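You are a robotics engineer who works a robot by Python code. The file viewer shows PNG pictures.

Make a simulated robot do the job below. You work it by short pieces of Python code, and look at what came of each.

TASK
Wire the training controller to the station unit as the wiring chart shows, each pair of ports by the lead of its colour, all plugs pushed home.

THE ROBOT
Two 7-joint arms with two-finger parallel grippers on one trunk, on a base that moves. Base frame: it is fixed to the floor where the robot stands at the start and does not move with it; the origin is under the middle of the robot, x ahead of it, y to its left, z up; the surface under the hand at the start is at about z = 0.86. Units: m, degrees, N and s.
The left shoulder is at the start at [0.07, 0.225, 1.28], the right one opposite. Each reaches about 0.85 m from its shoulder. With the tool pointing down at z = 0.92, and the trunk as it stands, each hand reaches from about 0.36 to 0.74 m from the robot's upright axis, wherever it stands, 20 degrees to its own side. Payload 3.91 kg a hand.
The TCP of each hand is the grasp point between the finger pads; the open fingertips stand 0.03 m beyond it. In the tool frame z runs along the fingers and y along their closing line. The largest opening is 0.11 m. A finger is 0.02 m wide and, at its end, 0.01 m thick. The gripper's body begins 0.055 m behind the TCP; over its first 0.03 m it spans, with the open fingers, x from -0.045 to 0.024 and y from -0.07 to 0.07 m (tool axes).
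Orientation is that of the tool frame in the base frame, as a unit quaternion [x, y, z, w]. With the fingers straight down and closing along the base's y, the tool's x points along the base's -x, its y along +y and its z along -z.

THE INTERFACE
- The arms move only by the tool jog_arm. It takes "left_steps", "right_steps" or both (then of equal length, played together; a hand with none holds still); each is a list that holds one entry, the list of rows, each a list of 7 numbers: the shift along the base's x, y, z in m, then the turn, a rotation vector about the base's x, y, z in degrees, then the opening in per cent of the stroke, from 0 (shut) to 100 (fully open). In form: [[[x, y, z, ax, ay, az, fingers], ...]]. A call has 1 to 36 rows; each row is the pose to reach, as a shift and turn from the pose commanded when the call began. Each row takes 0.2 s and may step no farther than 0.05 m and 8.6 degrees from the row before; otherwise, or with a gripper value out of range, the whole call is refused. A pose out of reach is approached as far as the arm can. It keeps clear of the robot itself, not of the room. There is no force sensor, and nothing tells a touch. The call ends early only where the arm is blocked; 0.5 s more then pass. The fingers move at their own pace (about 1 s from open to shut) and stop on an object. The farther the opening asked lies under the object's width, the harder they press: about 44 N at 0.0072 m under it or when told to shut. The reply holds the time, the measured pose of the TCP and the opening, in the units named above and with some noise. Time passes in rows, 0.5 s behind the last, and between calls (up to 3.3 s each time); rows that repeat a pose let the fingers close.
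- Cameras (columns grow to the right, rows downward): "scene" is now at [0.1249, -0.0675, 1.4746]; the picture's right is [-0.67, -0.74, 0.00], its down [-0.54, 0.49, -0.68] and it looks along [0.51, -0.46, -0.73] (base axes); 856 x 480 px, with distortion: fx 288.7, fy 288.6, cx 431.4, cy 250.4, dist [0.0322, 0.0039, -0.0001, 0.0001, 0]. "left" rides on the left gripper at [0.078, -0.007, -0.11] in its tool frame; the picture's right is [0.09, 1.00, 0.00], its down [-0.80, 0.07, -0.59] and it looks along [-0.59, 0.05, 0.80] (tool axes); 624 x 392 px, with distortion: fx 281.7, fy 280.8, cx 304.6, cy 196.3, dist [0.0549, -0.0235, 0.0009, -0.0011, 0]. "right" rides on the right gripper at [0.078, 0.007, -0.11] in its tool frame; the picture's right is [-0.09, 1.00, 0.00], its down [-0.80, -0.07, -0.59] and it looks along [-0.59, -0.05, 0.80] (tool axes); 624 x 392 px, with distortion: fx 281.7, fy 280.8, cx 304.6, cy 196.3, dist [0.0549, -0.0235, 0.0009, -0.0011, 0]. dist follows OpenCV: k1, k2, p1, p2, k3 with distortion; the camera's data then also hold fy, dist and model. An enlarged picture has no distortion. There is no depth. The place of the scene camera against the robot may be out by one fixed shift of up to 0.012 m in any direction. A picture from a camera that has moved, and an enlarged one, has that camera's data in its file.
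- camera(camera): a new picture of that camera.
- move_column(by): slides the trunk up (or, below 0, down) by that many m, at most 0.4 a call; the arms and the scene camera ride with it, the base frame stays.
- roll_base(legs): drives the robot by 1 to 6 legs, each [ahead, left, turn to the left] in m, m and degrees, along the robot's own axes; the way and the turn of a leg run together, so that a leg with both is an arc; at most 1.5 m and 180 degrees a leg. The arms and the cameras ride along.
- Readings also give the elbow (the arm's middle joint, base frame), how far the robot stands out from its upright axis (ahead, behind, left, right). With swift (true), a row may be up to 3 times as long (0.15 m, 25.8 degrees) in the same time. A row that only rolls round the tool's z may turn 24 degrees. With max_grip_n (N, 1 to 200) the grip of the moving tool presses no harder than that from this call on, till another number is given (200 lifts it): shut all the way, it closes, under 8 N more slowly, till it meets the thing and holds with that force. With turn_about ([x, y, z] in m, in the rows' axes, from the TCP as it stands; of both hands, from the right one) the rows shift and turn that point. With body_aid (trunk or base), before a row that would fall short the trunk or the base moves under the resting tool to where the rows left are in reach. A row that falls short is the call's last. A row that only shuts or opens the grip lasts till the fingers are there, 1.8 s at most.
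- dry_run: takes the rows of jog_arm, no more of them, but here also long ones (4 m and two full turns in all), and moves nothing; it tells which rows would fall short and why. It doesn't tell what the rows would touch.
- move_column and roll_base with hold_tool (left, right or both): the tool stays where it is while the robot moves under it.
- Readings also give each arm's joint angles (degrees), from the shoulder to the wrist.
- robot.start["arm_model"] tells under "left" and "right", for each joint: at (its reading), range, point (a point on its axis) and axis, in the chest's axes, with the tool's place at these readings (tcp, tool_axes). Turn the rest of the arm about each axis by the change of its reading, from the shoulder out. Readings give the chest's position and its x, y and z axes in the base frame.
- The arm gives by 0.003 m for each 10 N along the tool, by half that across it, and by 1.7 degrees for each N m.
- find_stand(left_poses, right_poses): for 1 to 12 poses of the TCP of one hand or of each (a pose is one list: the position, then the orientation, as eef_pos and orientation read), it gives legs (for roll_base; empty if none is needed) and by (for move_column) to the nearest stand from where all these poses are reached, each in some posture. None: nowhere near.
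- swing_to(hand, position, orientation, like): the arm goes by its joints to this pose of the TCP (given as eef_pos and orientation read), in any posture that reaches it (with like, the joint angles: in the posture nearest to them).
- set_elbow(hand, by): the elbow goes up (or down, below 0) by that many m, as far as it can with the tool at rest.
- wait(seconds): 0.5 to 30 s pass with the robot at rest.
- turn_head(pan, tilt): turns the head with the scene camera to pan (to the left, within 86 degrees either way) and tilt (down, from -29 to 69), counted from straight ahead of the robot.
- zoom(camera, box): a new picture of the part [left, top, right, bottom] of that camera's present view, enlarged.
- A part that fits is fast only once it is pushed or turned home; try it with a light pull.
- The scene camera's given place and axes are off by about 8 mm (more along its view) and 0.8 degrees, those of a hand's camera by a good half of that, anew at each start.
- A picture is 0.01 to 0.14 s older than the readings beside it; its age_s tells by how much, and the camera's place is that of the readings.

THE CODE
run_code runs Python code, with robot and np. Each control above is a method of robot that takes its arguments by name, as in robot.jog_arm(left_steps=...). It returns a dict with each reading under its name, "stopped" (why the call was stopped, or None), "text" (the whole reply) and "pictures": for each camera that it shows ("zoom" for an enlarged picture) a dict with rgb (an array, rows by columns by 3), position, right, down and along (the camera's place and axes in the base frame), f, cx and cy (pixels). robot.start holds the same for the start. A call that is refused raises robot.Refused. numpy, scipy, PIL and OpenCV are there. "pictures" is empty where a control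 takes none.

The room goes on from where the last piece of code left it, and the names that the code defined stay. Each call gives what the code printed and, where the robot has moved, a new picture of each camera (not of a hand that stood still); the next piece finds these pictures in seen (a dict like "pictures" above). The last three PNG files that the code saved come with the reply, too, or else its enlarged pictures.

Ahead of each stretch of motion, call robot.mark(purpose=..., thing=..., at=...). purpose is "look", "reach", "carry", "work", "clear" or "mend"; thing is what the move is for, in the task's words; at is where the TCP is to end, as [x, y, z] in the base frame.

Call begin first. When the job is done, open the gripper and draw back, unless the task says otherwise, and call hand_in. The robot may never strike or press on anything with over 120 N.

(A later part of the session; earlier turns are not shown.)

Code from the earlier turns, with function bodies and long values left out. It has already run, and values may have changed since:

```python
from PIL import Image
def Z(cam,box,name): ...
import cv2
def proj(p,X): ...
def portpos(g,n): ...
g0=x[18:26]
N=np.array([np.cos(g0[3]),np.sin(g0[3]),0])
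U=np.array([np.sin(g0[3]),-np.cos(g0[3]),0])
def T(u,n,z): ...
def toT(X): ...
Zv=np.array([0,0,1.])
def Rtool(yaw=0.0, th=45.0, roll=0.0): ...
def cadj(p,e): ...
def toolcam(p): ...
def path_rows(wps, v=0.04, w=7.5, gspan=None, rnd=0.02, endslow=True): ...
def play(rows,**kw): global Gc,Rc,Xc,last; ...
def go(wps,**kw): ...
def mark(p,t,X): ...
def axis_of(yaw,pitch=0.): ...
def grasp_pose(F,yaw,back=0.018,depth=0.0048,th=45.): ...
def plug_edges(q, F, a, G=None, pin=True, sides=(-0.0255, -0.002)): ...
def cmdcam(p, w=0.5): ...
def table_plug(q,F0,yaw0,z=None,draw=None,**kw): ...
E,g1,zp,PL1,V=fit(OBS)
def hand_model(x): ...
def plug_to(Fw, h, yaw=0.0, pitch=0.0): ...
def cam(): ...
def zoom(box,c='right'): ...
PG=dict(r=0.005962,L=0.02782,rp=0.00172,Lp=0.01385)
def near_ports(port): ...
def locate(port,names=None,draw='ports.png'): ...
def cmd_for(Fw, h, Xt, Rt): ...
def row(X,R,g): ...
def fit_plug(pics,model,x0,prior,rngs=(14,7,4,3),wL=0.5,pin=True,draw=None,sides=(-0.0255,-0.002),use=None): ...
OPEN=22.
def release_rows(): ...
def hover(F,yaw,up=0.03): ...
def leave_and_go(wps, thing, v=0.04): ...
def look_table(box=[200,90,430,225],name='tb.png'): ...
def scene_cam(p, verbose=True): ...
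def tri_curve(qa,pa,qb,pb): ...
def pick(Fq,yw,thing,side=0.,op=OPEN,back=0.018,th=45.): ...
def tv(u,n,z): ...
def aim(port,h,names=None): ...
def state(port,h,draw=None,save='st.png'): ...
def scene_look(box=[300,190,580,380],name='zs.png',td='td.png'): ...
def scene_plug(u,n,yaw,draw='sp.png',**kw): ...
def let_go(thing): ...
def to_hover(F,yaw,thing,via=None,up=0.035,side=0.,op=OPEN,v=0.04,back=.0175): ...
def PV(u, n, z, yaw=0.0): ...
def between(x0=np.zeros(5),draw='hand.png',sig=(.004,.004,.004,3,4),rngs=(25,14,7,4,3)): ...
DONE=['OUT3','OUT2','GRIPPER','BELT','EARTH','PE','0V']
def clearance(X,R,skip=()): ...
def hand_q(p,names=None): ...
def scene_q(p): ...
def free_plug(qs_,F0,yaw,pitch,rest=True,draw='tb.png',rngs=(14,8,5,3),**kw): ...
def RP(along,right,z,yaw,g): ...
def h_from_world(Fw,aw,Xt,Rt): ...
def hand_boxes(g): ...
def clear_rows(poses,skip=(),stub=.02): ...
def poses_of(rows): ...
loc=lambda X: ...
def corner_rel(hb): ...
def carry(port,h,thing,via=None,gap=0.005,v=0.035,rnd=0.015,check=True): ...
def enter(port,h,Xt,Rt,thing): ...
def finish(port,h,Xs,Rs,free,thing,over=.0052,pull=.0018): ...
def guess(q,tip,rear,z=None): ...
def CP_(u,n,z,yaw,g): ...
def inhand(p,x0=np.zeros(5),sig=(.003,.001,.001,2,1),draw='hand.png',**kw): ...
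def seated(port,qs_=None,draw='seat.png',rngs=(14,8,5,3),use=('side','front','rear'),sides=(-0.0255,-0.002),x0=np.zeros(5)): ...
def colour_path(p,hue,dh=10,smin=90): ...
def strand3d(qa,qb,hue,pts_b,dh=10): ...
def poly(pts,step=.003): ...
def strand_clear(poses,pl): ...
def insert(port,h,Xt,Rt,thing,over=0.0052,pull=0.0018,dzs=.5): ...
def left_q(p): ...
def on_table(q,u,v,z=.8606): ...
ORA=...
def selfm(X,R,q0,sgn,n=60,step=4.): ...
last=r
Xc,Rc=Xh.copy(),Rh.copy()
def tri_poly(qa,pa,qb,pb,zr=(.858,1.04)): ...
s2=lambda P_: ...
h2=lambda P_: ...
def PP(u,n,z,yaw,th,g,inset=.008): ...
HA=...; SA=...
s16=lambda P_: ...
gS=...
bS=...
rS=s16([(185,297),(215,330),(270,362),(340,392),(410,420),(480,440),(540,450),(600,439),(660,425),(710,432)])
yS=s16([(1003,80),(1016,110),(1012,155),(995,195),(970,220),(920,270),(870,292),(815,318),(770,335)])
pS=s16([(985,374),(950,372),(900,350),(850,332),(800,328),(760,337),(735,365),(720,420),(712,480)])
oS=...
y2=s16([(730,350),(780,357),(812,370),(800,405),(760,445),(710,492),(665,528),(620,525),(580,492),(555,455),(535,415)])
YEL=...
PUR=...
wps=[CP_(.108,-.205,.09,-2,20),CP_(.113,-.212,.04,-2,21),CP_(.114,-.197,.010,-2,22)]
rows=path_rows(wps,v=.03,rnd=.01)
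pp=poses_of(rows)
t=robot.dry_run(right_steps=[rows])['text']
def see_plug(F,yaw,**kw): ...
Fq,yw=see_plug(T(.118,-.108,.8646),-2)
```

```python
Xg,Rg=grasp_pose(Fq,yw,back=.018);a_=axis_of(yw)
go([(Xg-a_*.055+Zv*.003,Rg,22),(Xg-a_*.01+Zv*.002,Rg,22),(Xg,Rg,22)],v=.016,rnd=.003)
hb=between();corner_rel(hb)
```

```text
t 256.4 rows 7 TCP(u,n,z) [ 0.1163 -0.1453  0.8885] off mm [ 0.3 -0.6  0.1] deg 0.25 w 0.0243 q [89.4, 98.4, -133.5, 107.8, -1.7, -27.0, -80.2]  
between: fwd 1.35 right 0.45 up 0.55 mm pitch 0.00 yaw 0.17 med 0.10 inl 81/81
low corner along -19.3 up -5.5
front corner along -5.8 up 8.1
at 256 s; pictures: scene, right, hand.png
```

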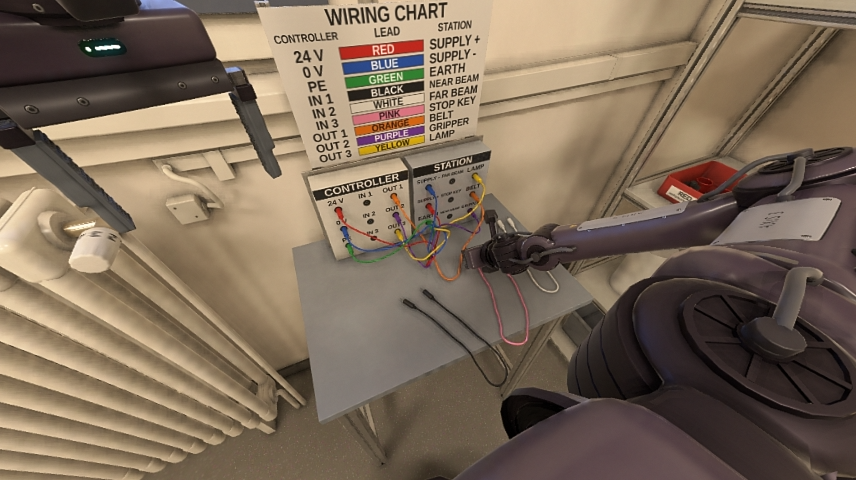

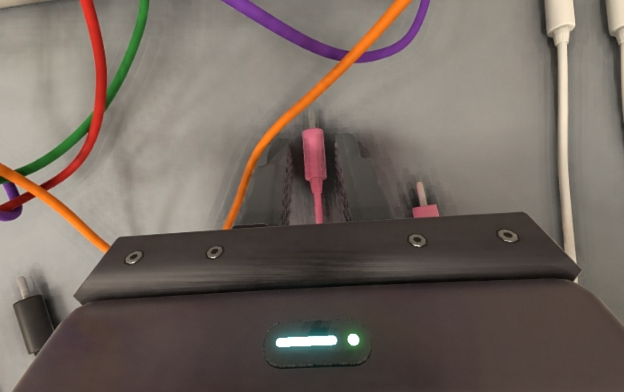

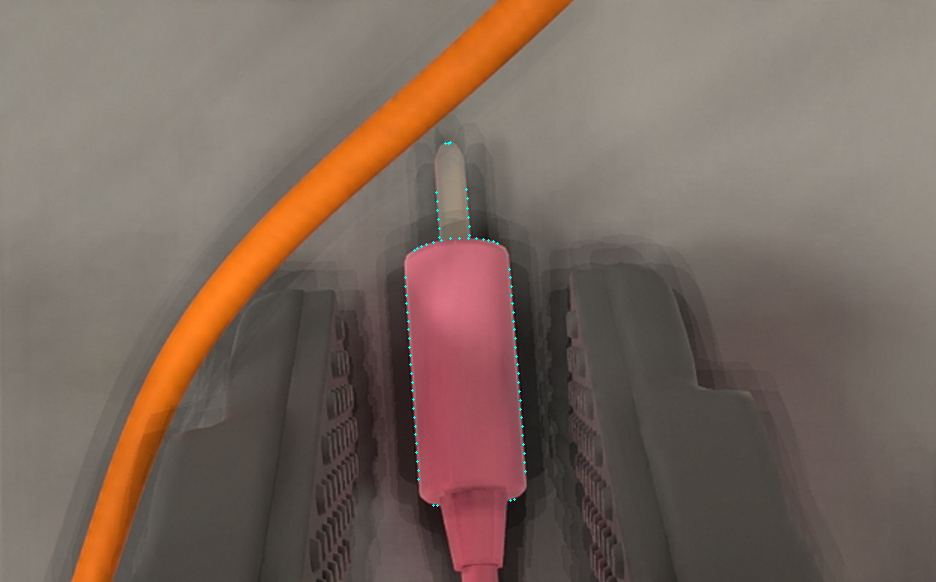

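```python
play([row(Xc+Zv*.0003,Rc,0)])
h=inhand(zoom([230,80,400,196]),hb*[1,0,1,1,0],sig=(.003,.001,.0006,1.5,1.5),rngs=(20,12,7,4,3));corner_rel(h)
wps=[(*PV(.117,-.125,.870,-2),0),(*PV(.115,-.175,.878,-1),0),(*PV(.105,-.192,.915,2),0),(*PV(.04,-.205,.955,8),0),(*PV(-.06,-.19,.975,10),0),(*PV(-.112,-.135,.985,4),0),(*PV(-.115,-.045,.988,0),0)]
rows=path_rows(wps,v=.032,rnd=.012);pp=poses_of(rows);print(len(rows),[(k,strand_clear(pp[3:],globals()[k])) for k in('ORA','YEL','BLUE','GRN','RED')]);b=clear_rows(pp)
t=robot.dry_run(right_steps=[rows])['text'];print(t[:300])
```

```text
t 257.5 rows 1 TCP(u,n,z) [ 0.1162 -0.1451  0.8885] off mm [ 0.3 -0.4 -0.2] deg 0.25 w 0.0099 q [87.2, 97.9, -131.8, 107.6, -1.3, -26.9, -79.8]  
in hand: fwd 0.66 right -0.10 up 0.74 mm pitch 1.24 yaw -0.21 med 0.13 inl 78/81 sd [0.0976 0.0177 0.3062 1.0594 0.2562]
low corner along -18.8 up -5.3
front corner along -4.9 up 8.0
20 [('ORA', '16.7 mm (L0 row 0 at 309 mm)'), ('YEL', '57.6 mm (R0 row 6 at 309 mm)'), ('BLUE', '23.4 mm (R0 row 13 at 120 mm)'), ('GRN', '39.9 mm (R0 row 13 at 156 mm)'), ('RED', '4.2 mm (L0 row 15 at 78 mm)')]
clear: OUT1-stub 44 (R1,row 19), 24V-stub 45 (L1,row 19), panel 50 (R0,row 19), OUT1 51 (R1,row 19), 24V 52 (L1,row 19)
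every row is in reach
at 257 s; pictures: scene, right, hand.png
```

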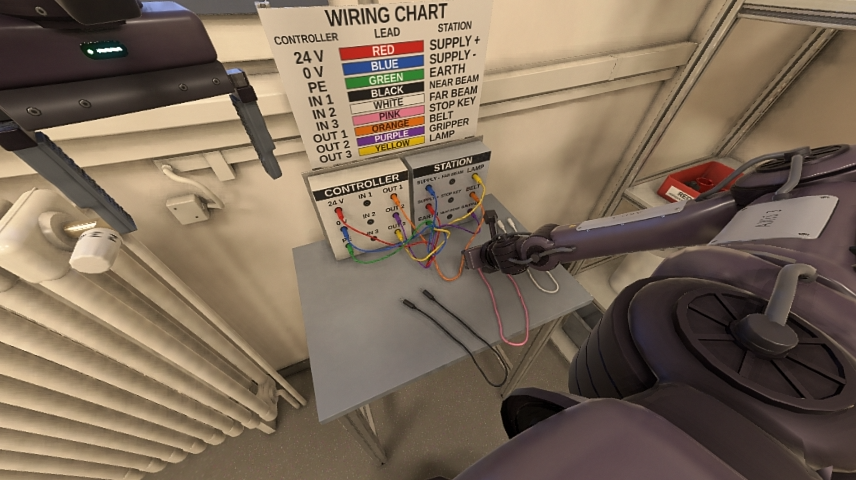

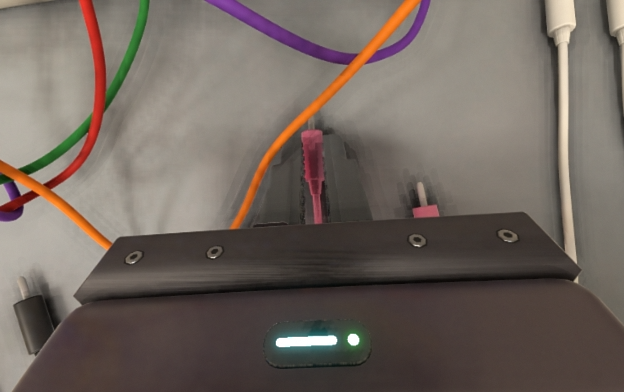

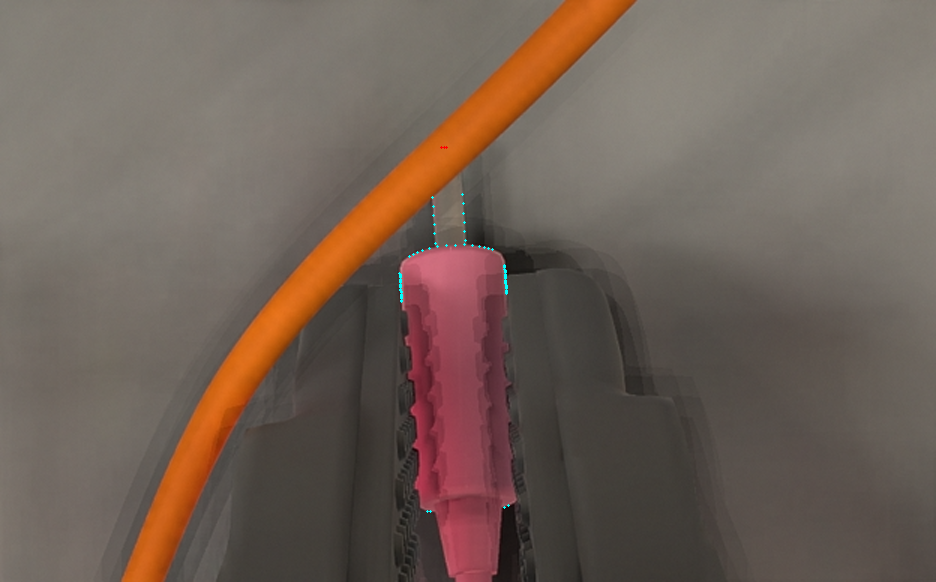

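```python
wps=wps[:-2]+[(*PV(-.11,-.135,.99,4),0),(*PV(-.114,-.06,.994,0),0),(*PV(-.115,-.024,.975,0),0)]
rows=path_rows(wps,v=.032,rnd=.01);pp=poses_of(rows);print(len(rows),[(k,strand_clear(pp[3:],globals()[k])) for k in('ORA','YEL','BLUE','GRN','RED')]);b=clear_rows(pp)
t=robot.dry_run(right_steps=[rows])['text'];print(t[:300])
if 'every row' in t:
    mark('carry','pink lead to IN 3',plug_to(portpos(g0,'IN3'),h)[0])
    play(rows);h=inhand(zoom([230,80,400,196]),h,sig=(.003,.001,.0006,1.5,1.5),rngs=(20,12,7,4,3));qs=scene_look([335,195,575,405],td=None)
```

```text
21 [('ORA', '15.8 mm (L0 row 0 at 309 mm)'), ('YEL', '57.6 mm (R0 row 6 at 306 mm)'), ('BLUE', '29.8 mm (R0 row 13 at 120 mm)'), ('GRN', '37.7 mm (body row 17 at 207 mm)'), ('RED', '3.2 mm (L1 row 16 at 69 mm)')]
clear: panel 29 (R0,row 20), OUT1-stub 35 (body,row 20), 24V-stub 36 (body,row 20), OUT1 46 (R1,row 20), 24V 47 (L1,row 20)
every row is in reach
t 262.1 rows 21 TCP(u,n,z) [-0.1157 -0.056   0.9981] off mm [-0.9  1.1 -0.4] deg 0.4 w 0.0099 q [87.2, 64.4, -101.0, 105.7, -49.8, -41.0, -41.5]  
in hand: fwd 0.88 right -0.05 up 0.10 mm pitch 2.08 yaw -0.49 med 0.22 inl 81/81 sd [0.0998 0.0228 0.2809 0.7116 0.4232]
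at 262 s; pictures: scene, right, hand.png, zs.png
```

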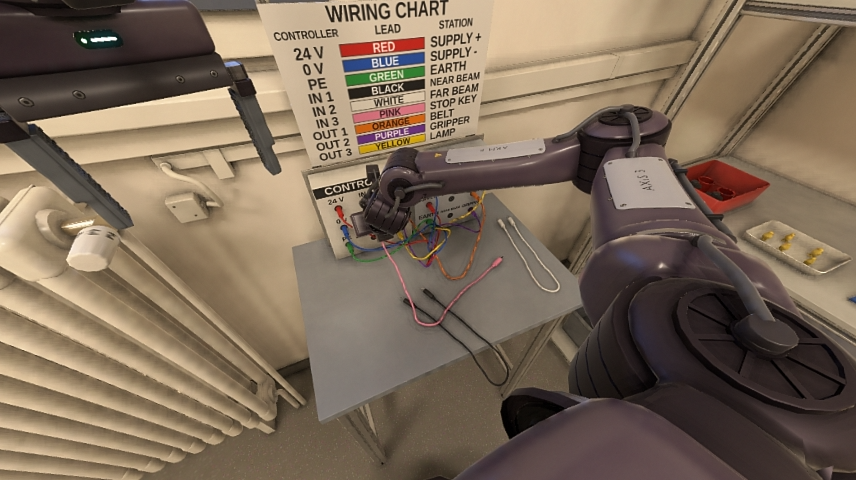

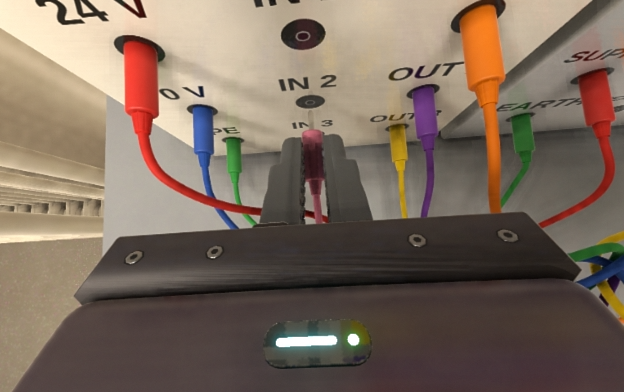

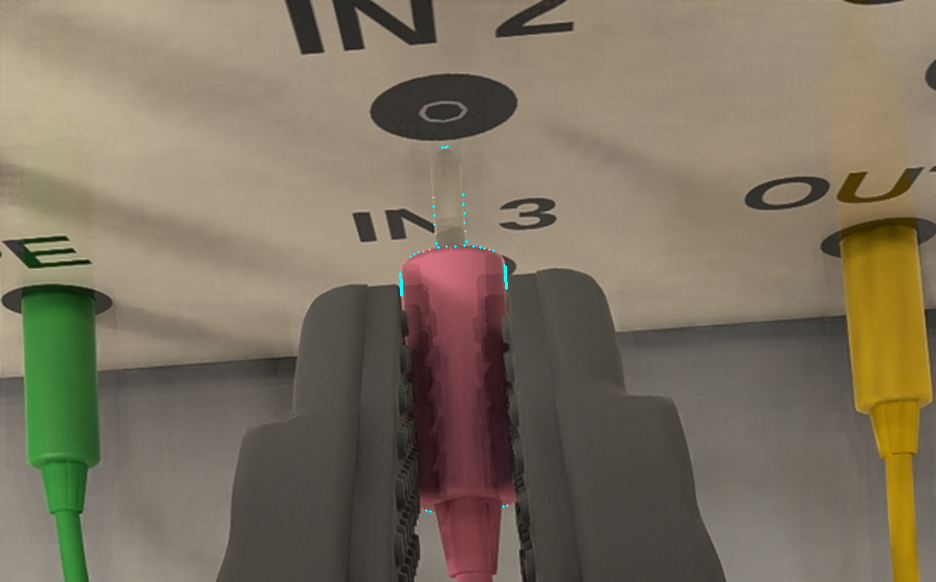

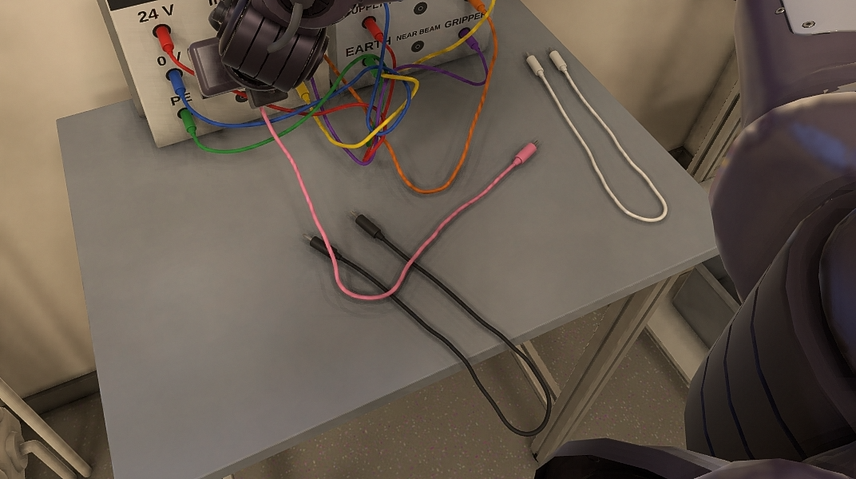

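```python
BIAS=-U*.0002
Pt=portpos(g0,'IN3');Xp,Rp=plug_to(Pt-N*(PG['Lp']+.005),h);Xp=Xp+BIAS
rows=path_rows([(Xp+Zv*.05-N*.0015,Rp,0),(Xp+Zv*.004-N*.001,Rp,0)],v=.018,rnd=.004)+[row(Xp+Zv*.001,Rp,0),row(Xp,Rp,0)]
b=clear_rows(poses_of(rows));play(rows)
Image.fromarray(cv2.resize(cam()['rgb'],None,fx=2,fy=2,interpolation=cv2.INTER_CUBIC)).save('r.png')
Xt,Rt,h=aim('IN3',h)
qs=scene_look([320,195,480,300],td=None)
```

```text
clear: OUT1-stub 14 (body,row 2), 24V-stub 15 (body,row 2), OUT2-stub 23 (body,row 7), panel 23 (R0,row 6), 0V-stub 24 (body,row 7)
t 263.8 rows 8 TCP(u,n,z) [-0.1146 -0.0524  0.9271] off mm [ 0.5 -0.6 -0.3] deg 0.21 w 0.0099 q [79.9, 60.7, -105.1, 98.9, -36.5, -42.0, -47.8]  
ports: PE 37 0.07; 0V 36 0.25; IN3 47 0.23; IN2 43 0.25; OUT3 37 0.23; OUT2 15 0.50; dx [ 0.309  -0.351   0.0761] [-0.1304  0.0971  0.113 ] R 9.08198319354555
in hand: fwd 0.80 right -0.11 up 0.11 mm pitch 0.79 yaw -0.37 med 0.21 inl 81/81 sd [0.054  0.018  0.1093 0.4162 0.2907]
tip-port (u,n,z) [ 0.23 -5.71 -0.69] face-port [  0.21 -19.56  -0.31] yaw -0.06 pitch -1.55
true-cmd [ 0.3192 -0.5091 -0.181 ] [-0.0265  0.2891 -0.1768]
at 264 s; pictures: scene, right, ports.png, hand.png, zs.png
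```

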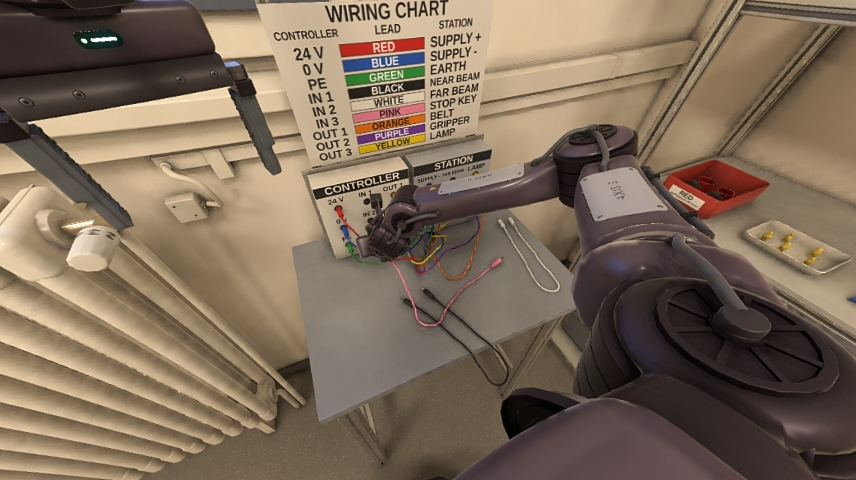

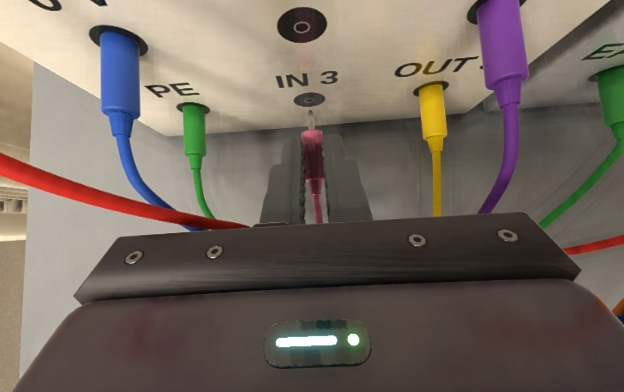

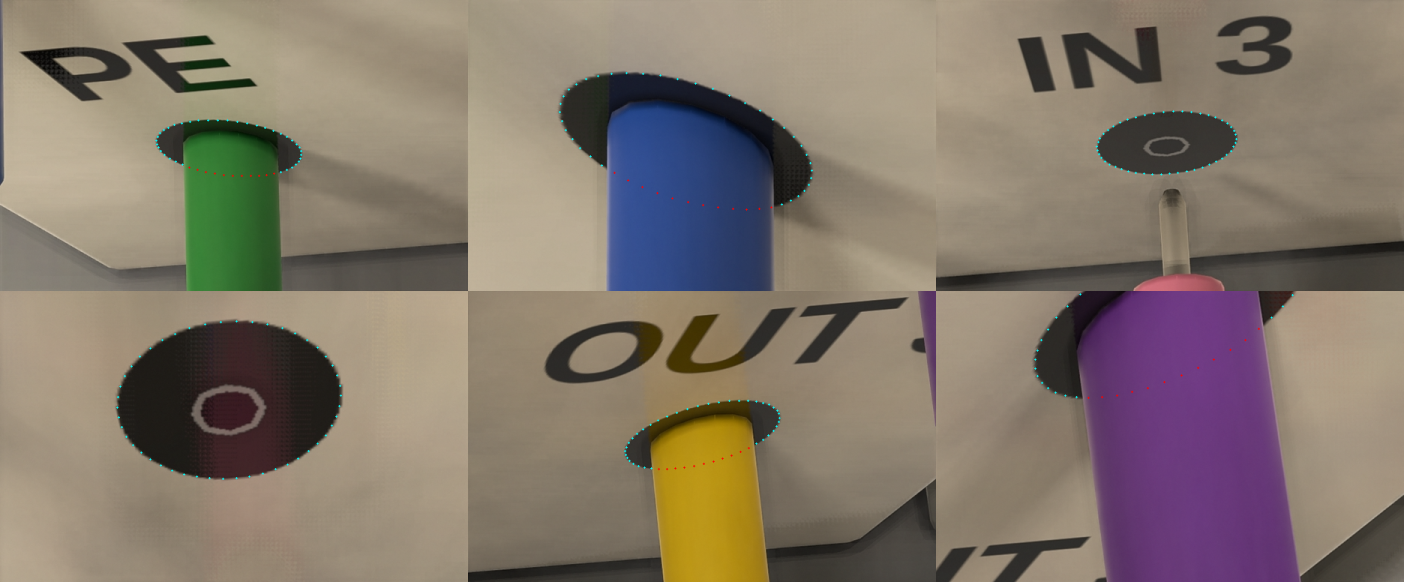

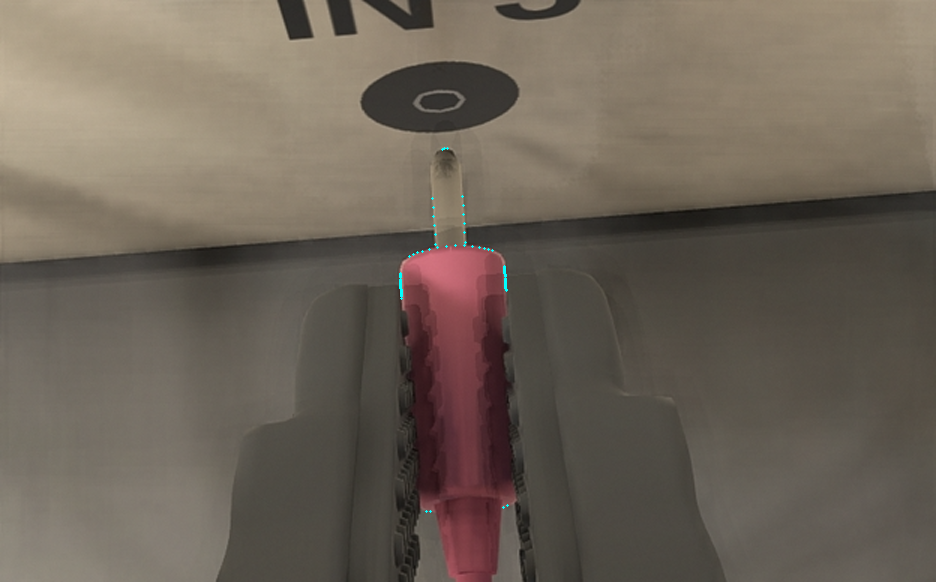

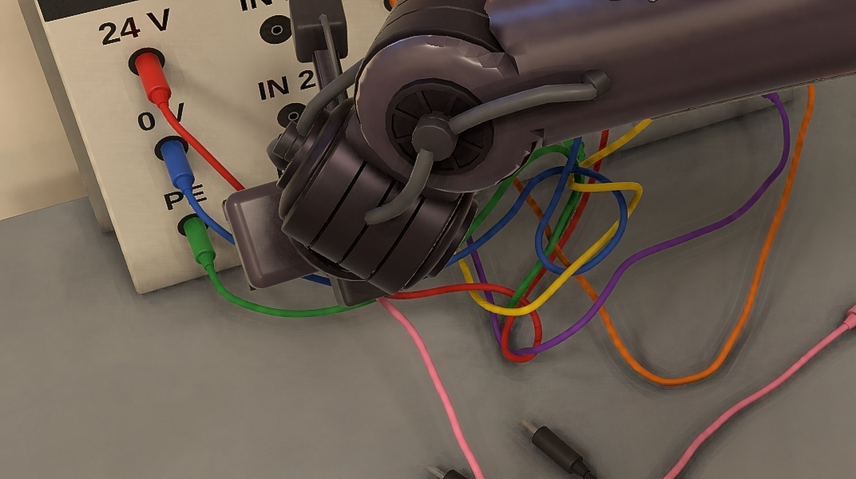

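```python
ok=insert('IN3',h,Xt,Rt,'pink lead');print(ok,DONE)
qs=scene_look([335,195,575,405])
```

```text
t 265.6 rows 8 TCP(u,n,z) [-0.1147 -0.0338  0.9274] off mm [ 0.5 -6.1  1.2] deg 0.33 w 0.0099 q [79.5, 58.8, -105.1, 94.6, -33.5, -40.5, -50.2]  
ports: PE 37 0.08; 0V 36 0.24; IN3 29 0.22; IN2 44 0.24; OUT3 28 0.25; OUT2 34 0.32; dx [ 0.1115  2.3924 -1.1725] [-0.1966  0.0903  0.1367] R 9.082264372893782
in hand: fwd 0.58 right -0.09 up 0.11 mm pitch 0.89 yaw -0.68 med 0.23 inl 66/81 sd [0.0552 0.0284 0.0964 0.2945 0.5123]
tip-port (u,n,z) [ 0.01 13.43  0.67] face-port [-0.07 -0.42  0.67] yaw -0.35 pitch 0.01
true-cmd [ 0.2556 -5.879   1.1398]
PUSH gap 0.42 mm, deflection 5.37 mm
t 266.3 rows 2 TCP(u,n,z) [-0.1146 -0.034   0.9271] off mm [ 0.6  0.7 -0. ] deg 0.43 w 0.0099 q [79.4, 59.7, -105.2, 95.9, -32.8, -41.4, -50.4]  
ports: PE 37 0.09; 0V 36 0.21; IN3 31 0.21; IN2 46 0.23; OUT3 29 0.22; OUT2 33 0.30; dx [ 0.2358 -0.569   0.4955] [ 0.01   -0.0619  0.0892] R 9.084176955585562
in hand: fwd 0.64 right -0.10 up 0.11 mm pitch 0.88 yaw -0.58 med 0.23 inl 66/81 sd [0.0545 0.0284 0.0962 0.2942 0.5097]
tip-port (u,n,z) [ 0.01 13.46  0.75] face-port [-0.05 -0.39  0.67] yaw -0.26 pitch 0.35
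true-cmd [0.3367 0.9372 0.0235]
PULL gap 0.39 mm, deflection 1.45 mm
True ['OUT3', 'OUT2', 'GRIPPER', 'BELT', 'EARTH', 'PE', '0V', '24V', 'SUP+', 'OUT1', 'LAMP', 'SUP-', 'IN3']
at 266 s; pictures: scene, right, st1.png, zs.png, td.png
```

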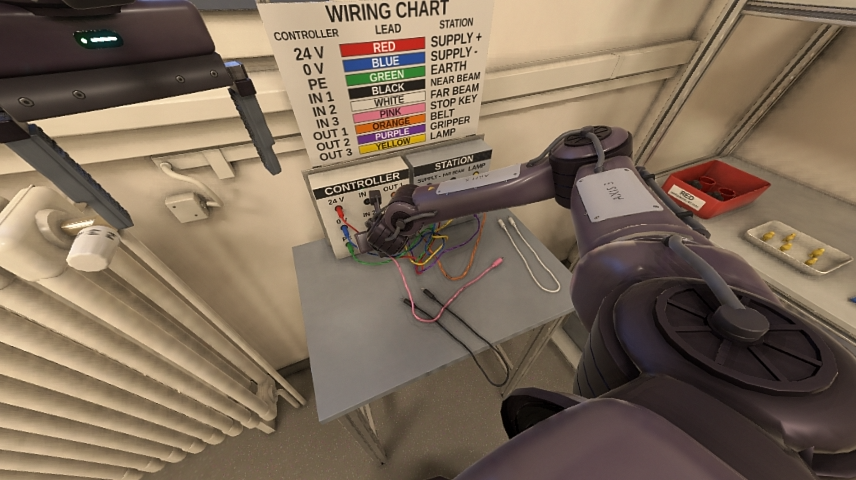

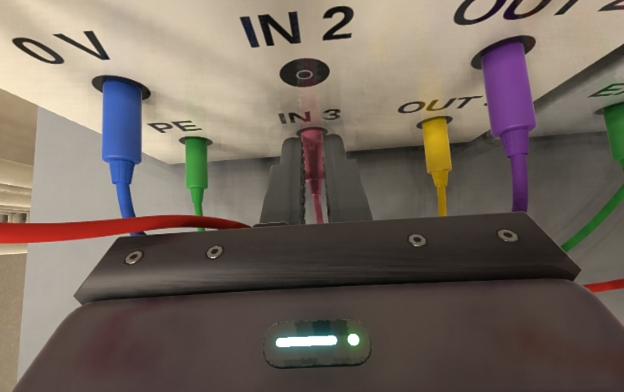

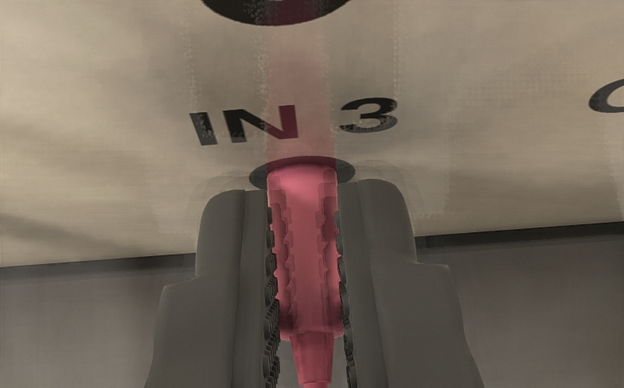

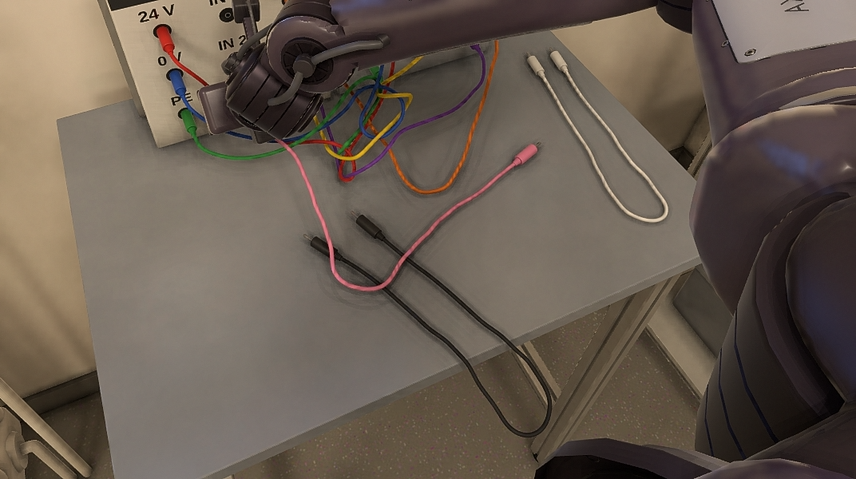

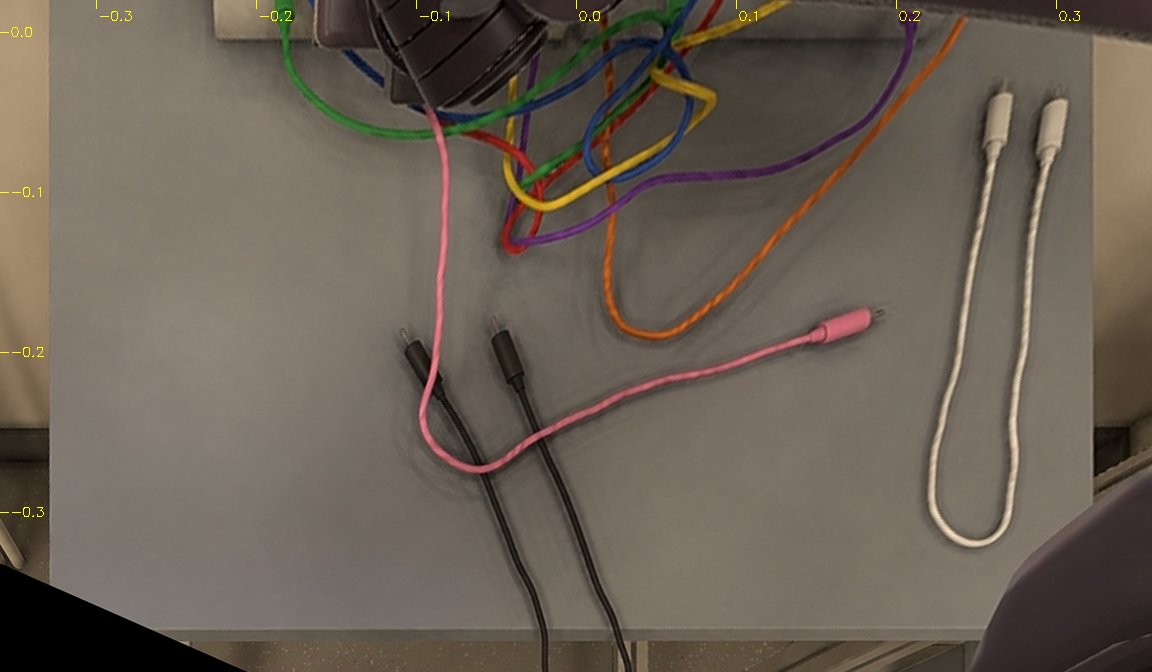

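```python
let_go('pink lead')
FB,yB=scene_plug(-.048,-.188,20)
Xg,Rg=grasp_pose(FB,yB)
wps=[(Xc-N*.028+Zv*.028,Rc,OPEN),(T(-.113,-.10,1.005),Rtool(1),OPEN),(T(-.085,-.19,.995),Rtool(10),OPEN),(Xg+Zv*.05-axis_of(yB)*.005,Rg,OPEN),(Xg+Zv*.028,Rg,OPEN)]
rows=path_rows(wps,v=.03,rnd=.01);pp=poses_of(rows);print(len(rows),[(k,strand_clear(pp[4:],globals()[k])) for k in('ORA','YEL','BLUE','GRN','RED')])
t=robot.dry_run(right_steps=[rows])['text'];print(t[:300])
if 'every row' in t:
    mark('reach','black lead, right plug',Xg)
    play(rows);Fq,yw=see_plug(FB,yB);qs=scene_look([335,170,520,300],td=None)
```

```text
t 267.7 rows 1 TCP(u,n,z) [-0.1145 -0.0346  0.927 ] off mm [ 0.7 -1.  -0.1] deg 0.4 w 0.0239 q [79.5, 59.9, -105.3, 96.0, -32.4, -40.9, -51.1]  
scene plug [-0.0478 -0.1905  0.865 ] 20.9 0.5358513664996163 66 66
14 [('ORA', '47.7 mm (R1 row 0 at 33 mm)'), ('YEL', '35.1 mm (R0 row 6 at 357 mm)'), ('BLUE', '17.1 mm (R0 row 1 at 135 mm)'), ('GRN', '26.0 mm (R0 row 1 at 162 mm)'), ('RED', '8.8 mm (L0 row 0 at 72 mm)')]
every row is in reach
t 271.0 rows 14 TCP(u,n,z) [-0.035  -0.2206  0.9165] off mm [ 1.1  0.6 -0.1] deg 0.2 w 0.0239 q [66.8, 97.3, -115.6, 127.8, 4.1, -30.0, -96.5]  
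plug [-0.0484 -0.1889  0.8623] 21.58 med 0.31 inl 74/81
scene ports 3 rms 0.02499072905886926
at 271 s; pictures: scene, right, tb.png, zs.png
```

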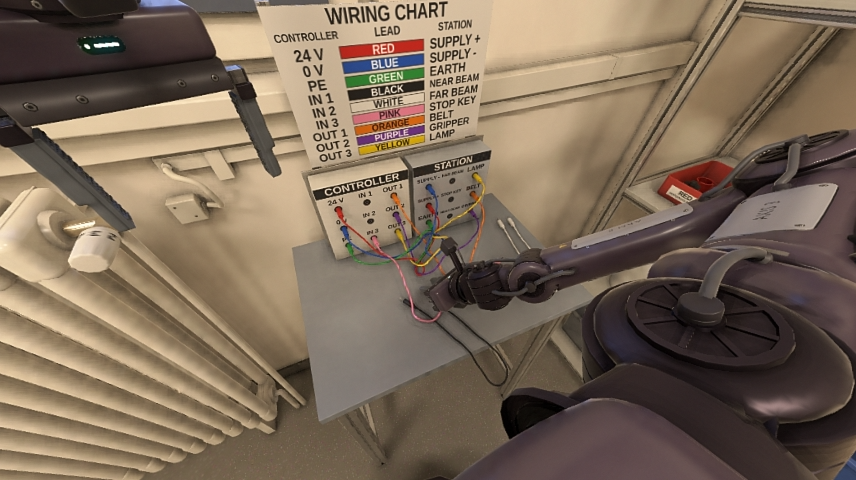

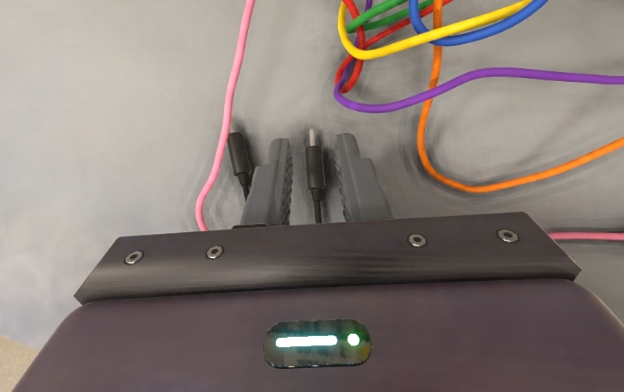

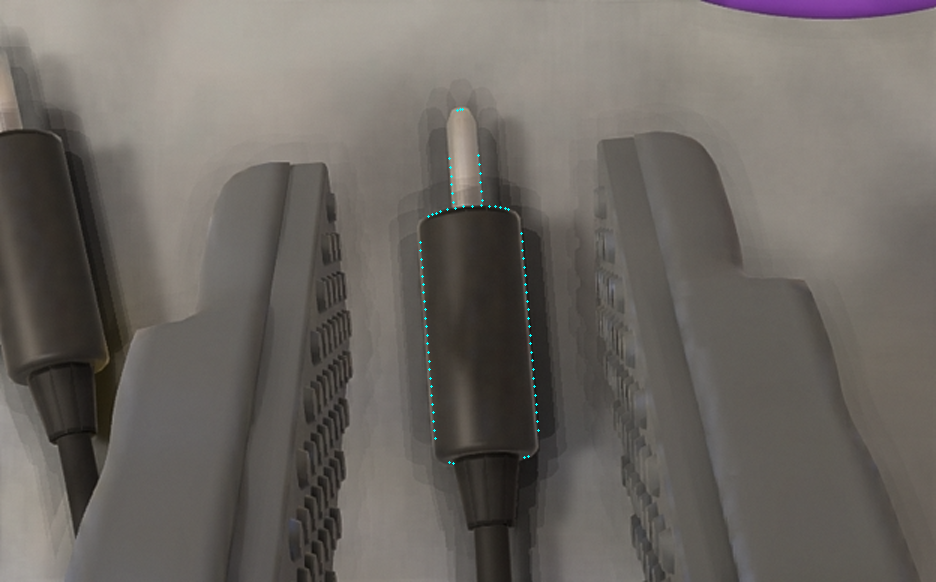

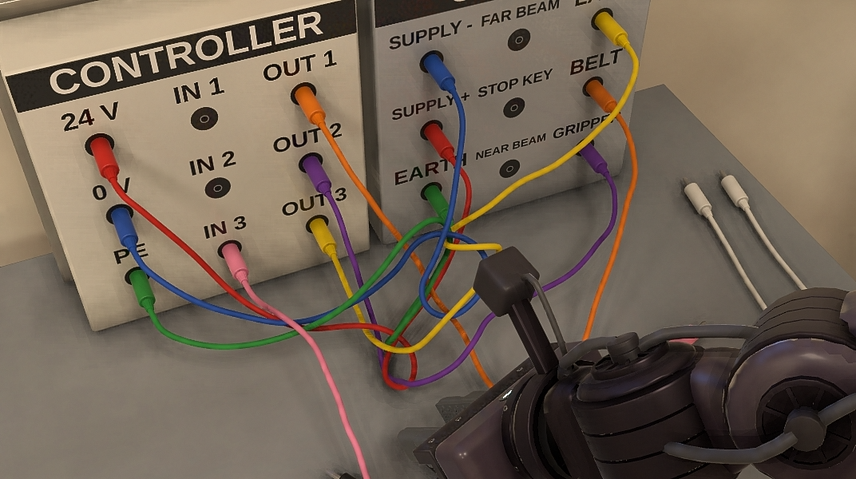

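```python
Fq=T(-.0482,-.1894,.8646)
Xg,Rg=grasp_pose(Fq,yw,back=.018)
go([(Xg+Zv*.014,Rg,OPEN),(Xg,Rg,OPEN)],v=.018,rnd=.003)
hb=between(sig=(.004,.004,.0008,1.5,4));corner_rel(hb)
```

```text
t 271.9 rows 3 TCP(u,n,z) [-0.0365 -0.2208  0.8877] off mm [-0.4 -0.8 -0.5] deg 0.4 w 0.0239 q [64.0, 92.5, -117.9, 123.4, 10.1, -29.2, -97.9]  
between: fwd 0.01 right 0.05 up 1.06 mm pitch 0.37 yaw -0.22 med 0.28 inl 79/81
low corner along -18.1 up -5.9
front corner along -4.4 up 7.6
at 272 s; pictures: scene, right, hand.png
```

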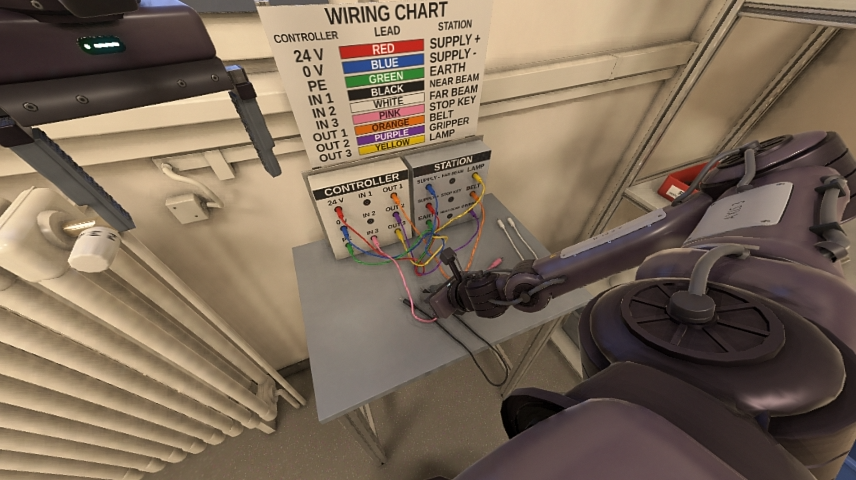

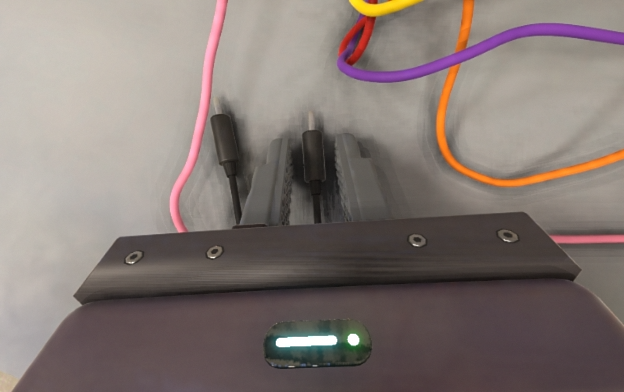

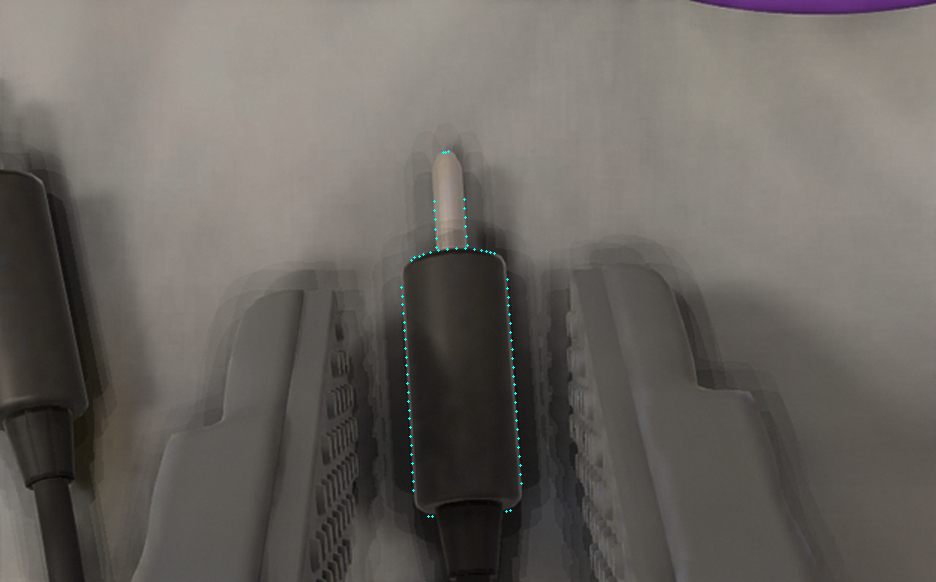

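```python
X1=Xc-axis_of(yw)*.0006+Zv*.0004
play([row(X1,Rc,0),row(X1,Rc,0)] if False else [row(X1,Rc,OPEN),row(X1,Rc,0)])
h=inhand(zoom([230,80,400,196]),np.array([.0007,0,.0003,0,0]),sig=(.003,.001,.0006,1.5,1.5),rngs=(20,12,7,4,3));corner_rel(h)
wps=[(*PV(-.046,-.194,.885,20),0),(*PV(0,-.203,.93,14),0),(*PV(.075,-.185,.975,6),0),(*PV(.113,-.125,.995,1),0),(*PV(.115,-.06,.998,0),0),(*PV(.114,-.024,.98,0),0)]
rows=path_rows(wps,v=.03,rnd=.012);pp=poses_of(rows);print(len(rows),[(k,strand_clear(pp,globals()[k])) for k in('ORA','YEL','BLUE','GRN','PUR')]);b=clear_rows(pp)
t=robot.dry_run(right_steps=[rows])['text'];print(t[:300])
if 'every row' in t and last['right_grip_width']>.009:
    mark('carry','black lead to NEAR BEAM',plug_to(portpos(g0,'NEAR'),h)[0])
    play(rows);h=inhand(zoom([230,80,400,196]),h,sig=(.003,.001,.0006,1.5,1.5),rngs=(14,10,7,4,3));qs=scene_look([335,195,575,405],td=None)
```

```text
t 273.3 rows 2 TCP(u,n,z) [-0.0362 -0.2206  0.8882] off mm [-0.3 -0.  -0.4] deg 0.33 w 0.0104 q [64.0, 92.6, -117.9, 123.4, 10.2, -29.2, -97.9]  
in hand: fwd 2.46 right -0.12 up -1.92 mm pitch -1.02 yaw 1.82 med 0.48 inl 77/81 sd [0.1353 0.0228 0.3193 0.4282 0.2906]
low corner along -20.4 up -3.4
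front corner along -7.1 up 10.4
16 [('ORA', '51.2 mm (R0 row 15 at 477 mm)'), ('YEL', '19.2 mm (R1 row 15 at 66 mm)'), ('BLUE', '28.0 mm (body row 15 at 267 mm)'), ('GRN', '39.8 mm (body row 15 at 261 mm)'), ('PUR', '35.8 mm (L0 row 11 at 156 mm)')]
clear: panel 30 (L0,row 15), SUP--stub 41 (L1,row 15), SUP- 44 (L1,row 15), LAMP-stub 44 (body,row 15), LAMP 47 (R1,row 15)
every row is in reach
t 277.5 rows 16 TCP(u,n,z) [ 0.1136 -0.0608  1.0042] off mm [ 0.6 -1.  -0.6] deg 0.14 w 0.0104 q [76.5, 96.4, -95.0, 104.2, -28.3, -22.3, -71.8]  
in hand: fwd 2.81 right -0.25 up -2.90 mm pitch -0.63 yaw 0.27 med 0.33 inl 81/81 sd [0.1295 0.0264 0.3047 0.4272 0.4   ]
scene ports 3 rms 0.03076897936394159
at 278 s; pictures: scene, right, hand.png, zs.png
```

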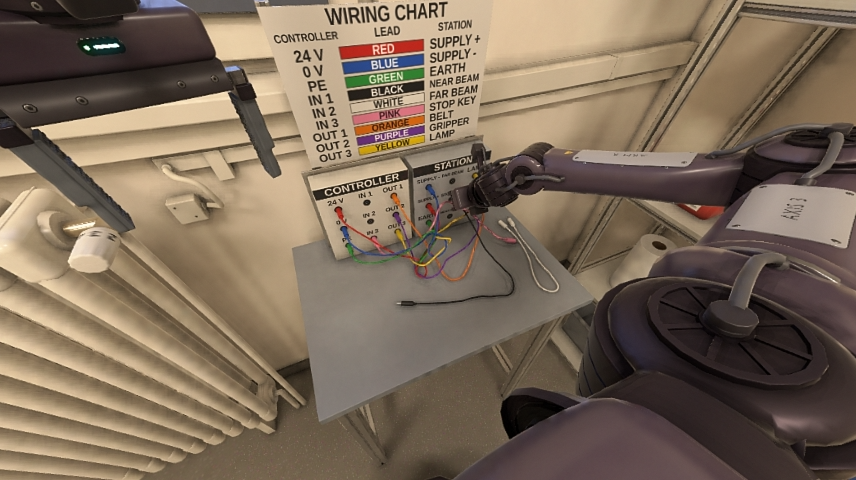

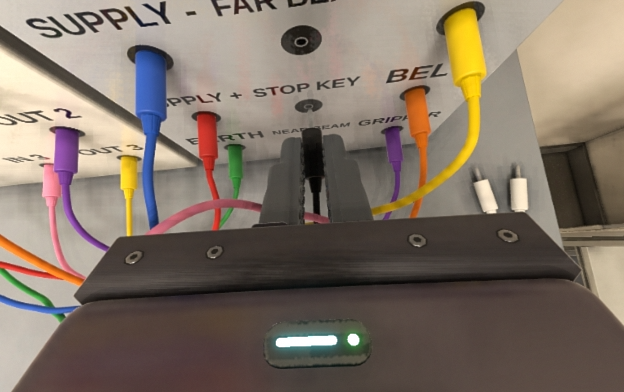

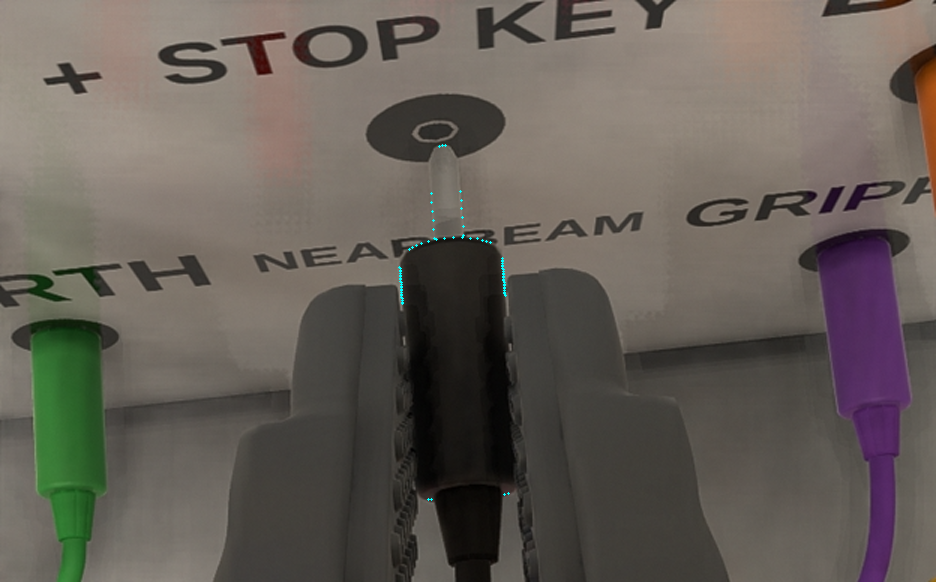

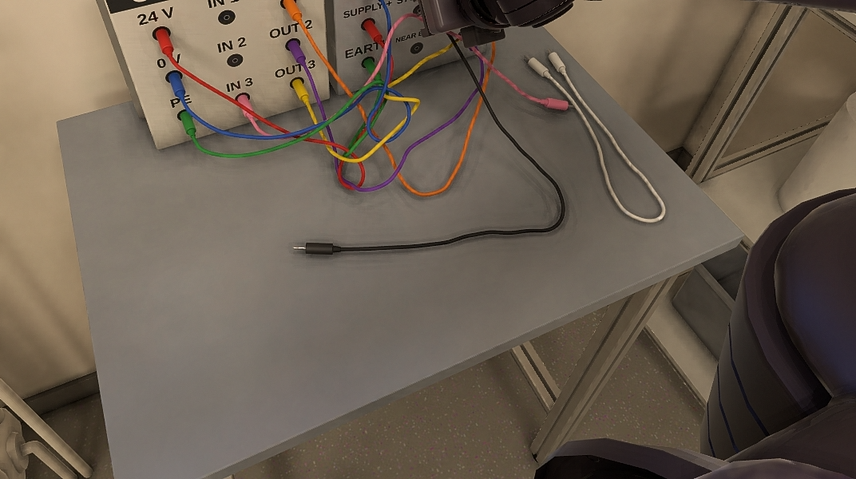

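```python
qs=scene_look([400,180,560,300])
pA=Z('scene',[440,195,530,260],'za.png')
```

```text
at 278 s; pictures: zs.png, td.png, za.png
```

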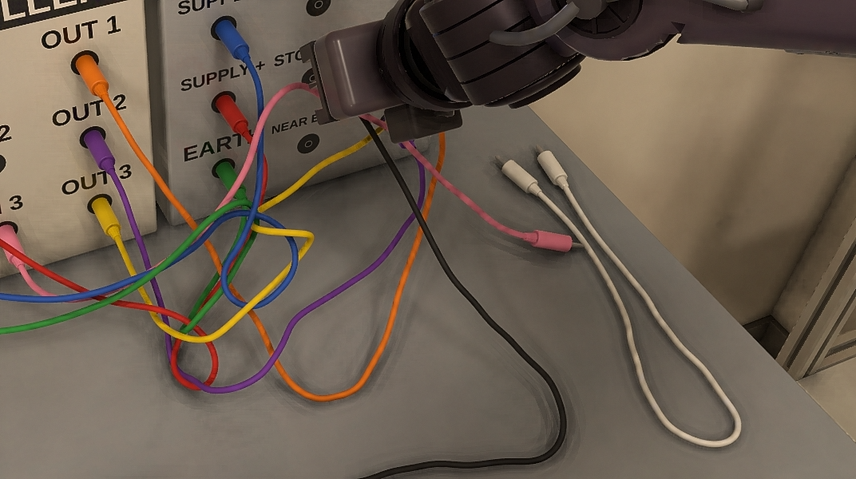

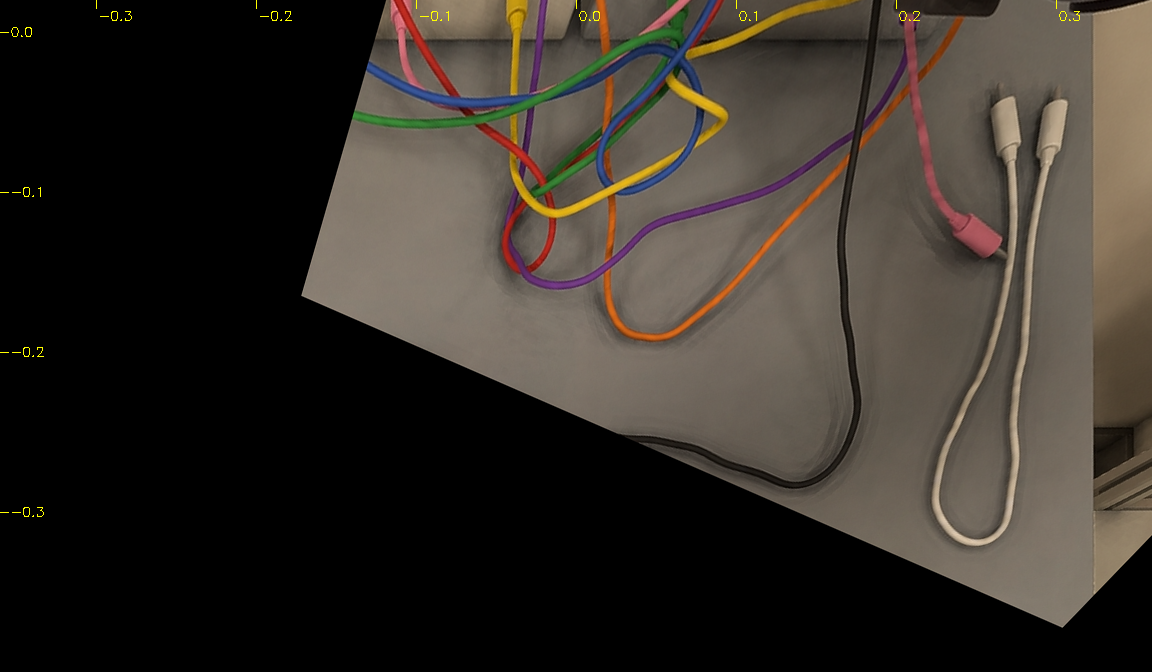

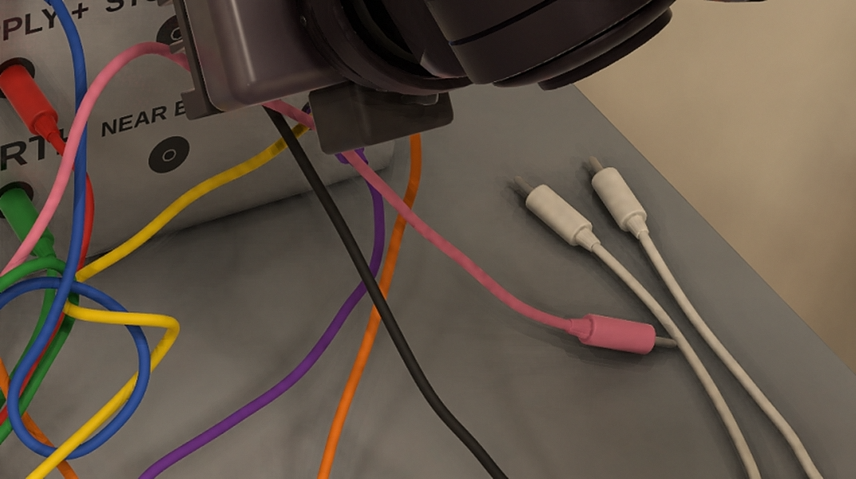

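```python
print(PG)
p1_=zoom([262,100,366,165]);p2_=zoom([262,145,366,210])
def enh(p,lo_=0,hi_=140): return (np.clip((p['rgb'].astype(float)-lo_)/(hi_-lo_),0,1)**.7*255).astype(np.uint8)
ims=[]
for p in(p1_,p2_):
    q=cadj(dict(toolcam(p),rgb=p['rgb']),E['r']);im=cv2.resize(enh(p),None,fx=2,fy=2,interpolation=cv2.INTER_CUBIC)
    for a in proj(q,plug_edges(q,*hand_model(h))[0]): cv2.circle(im,(int(round(a[0]*2+.5)),int(round(a[1]*2+.5))),1,(0,255,255),-1)
    ims.append(im[:,300:950])
Image.fromarray(np.hstack(ims)).save('k.png')
```

```text
{'r': 0.005962, 'L': 0.02782, 'rp': 0.00172, 'Lp': 0.01385}
at 278 s; pictures: k.png
```

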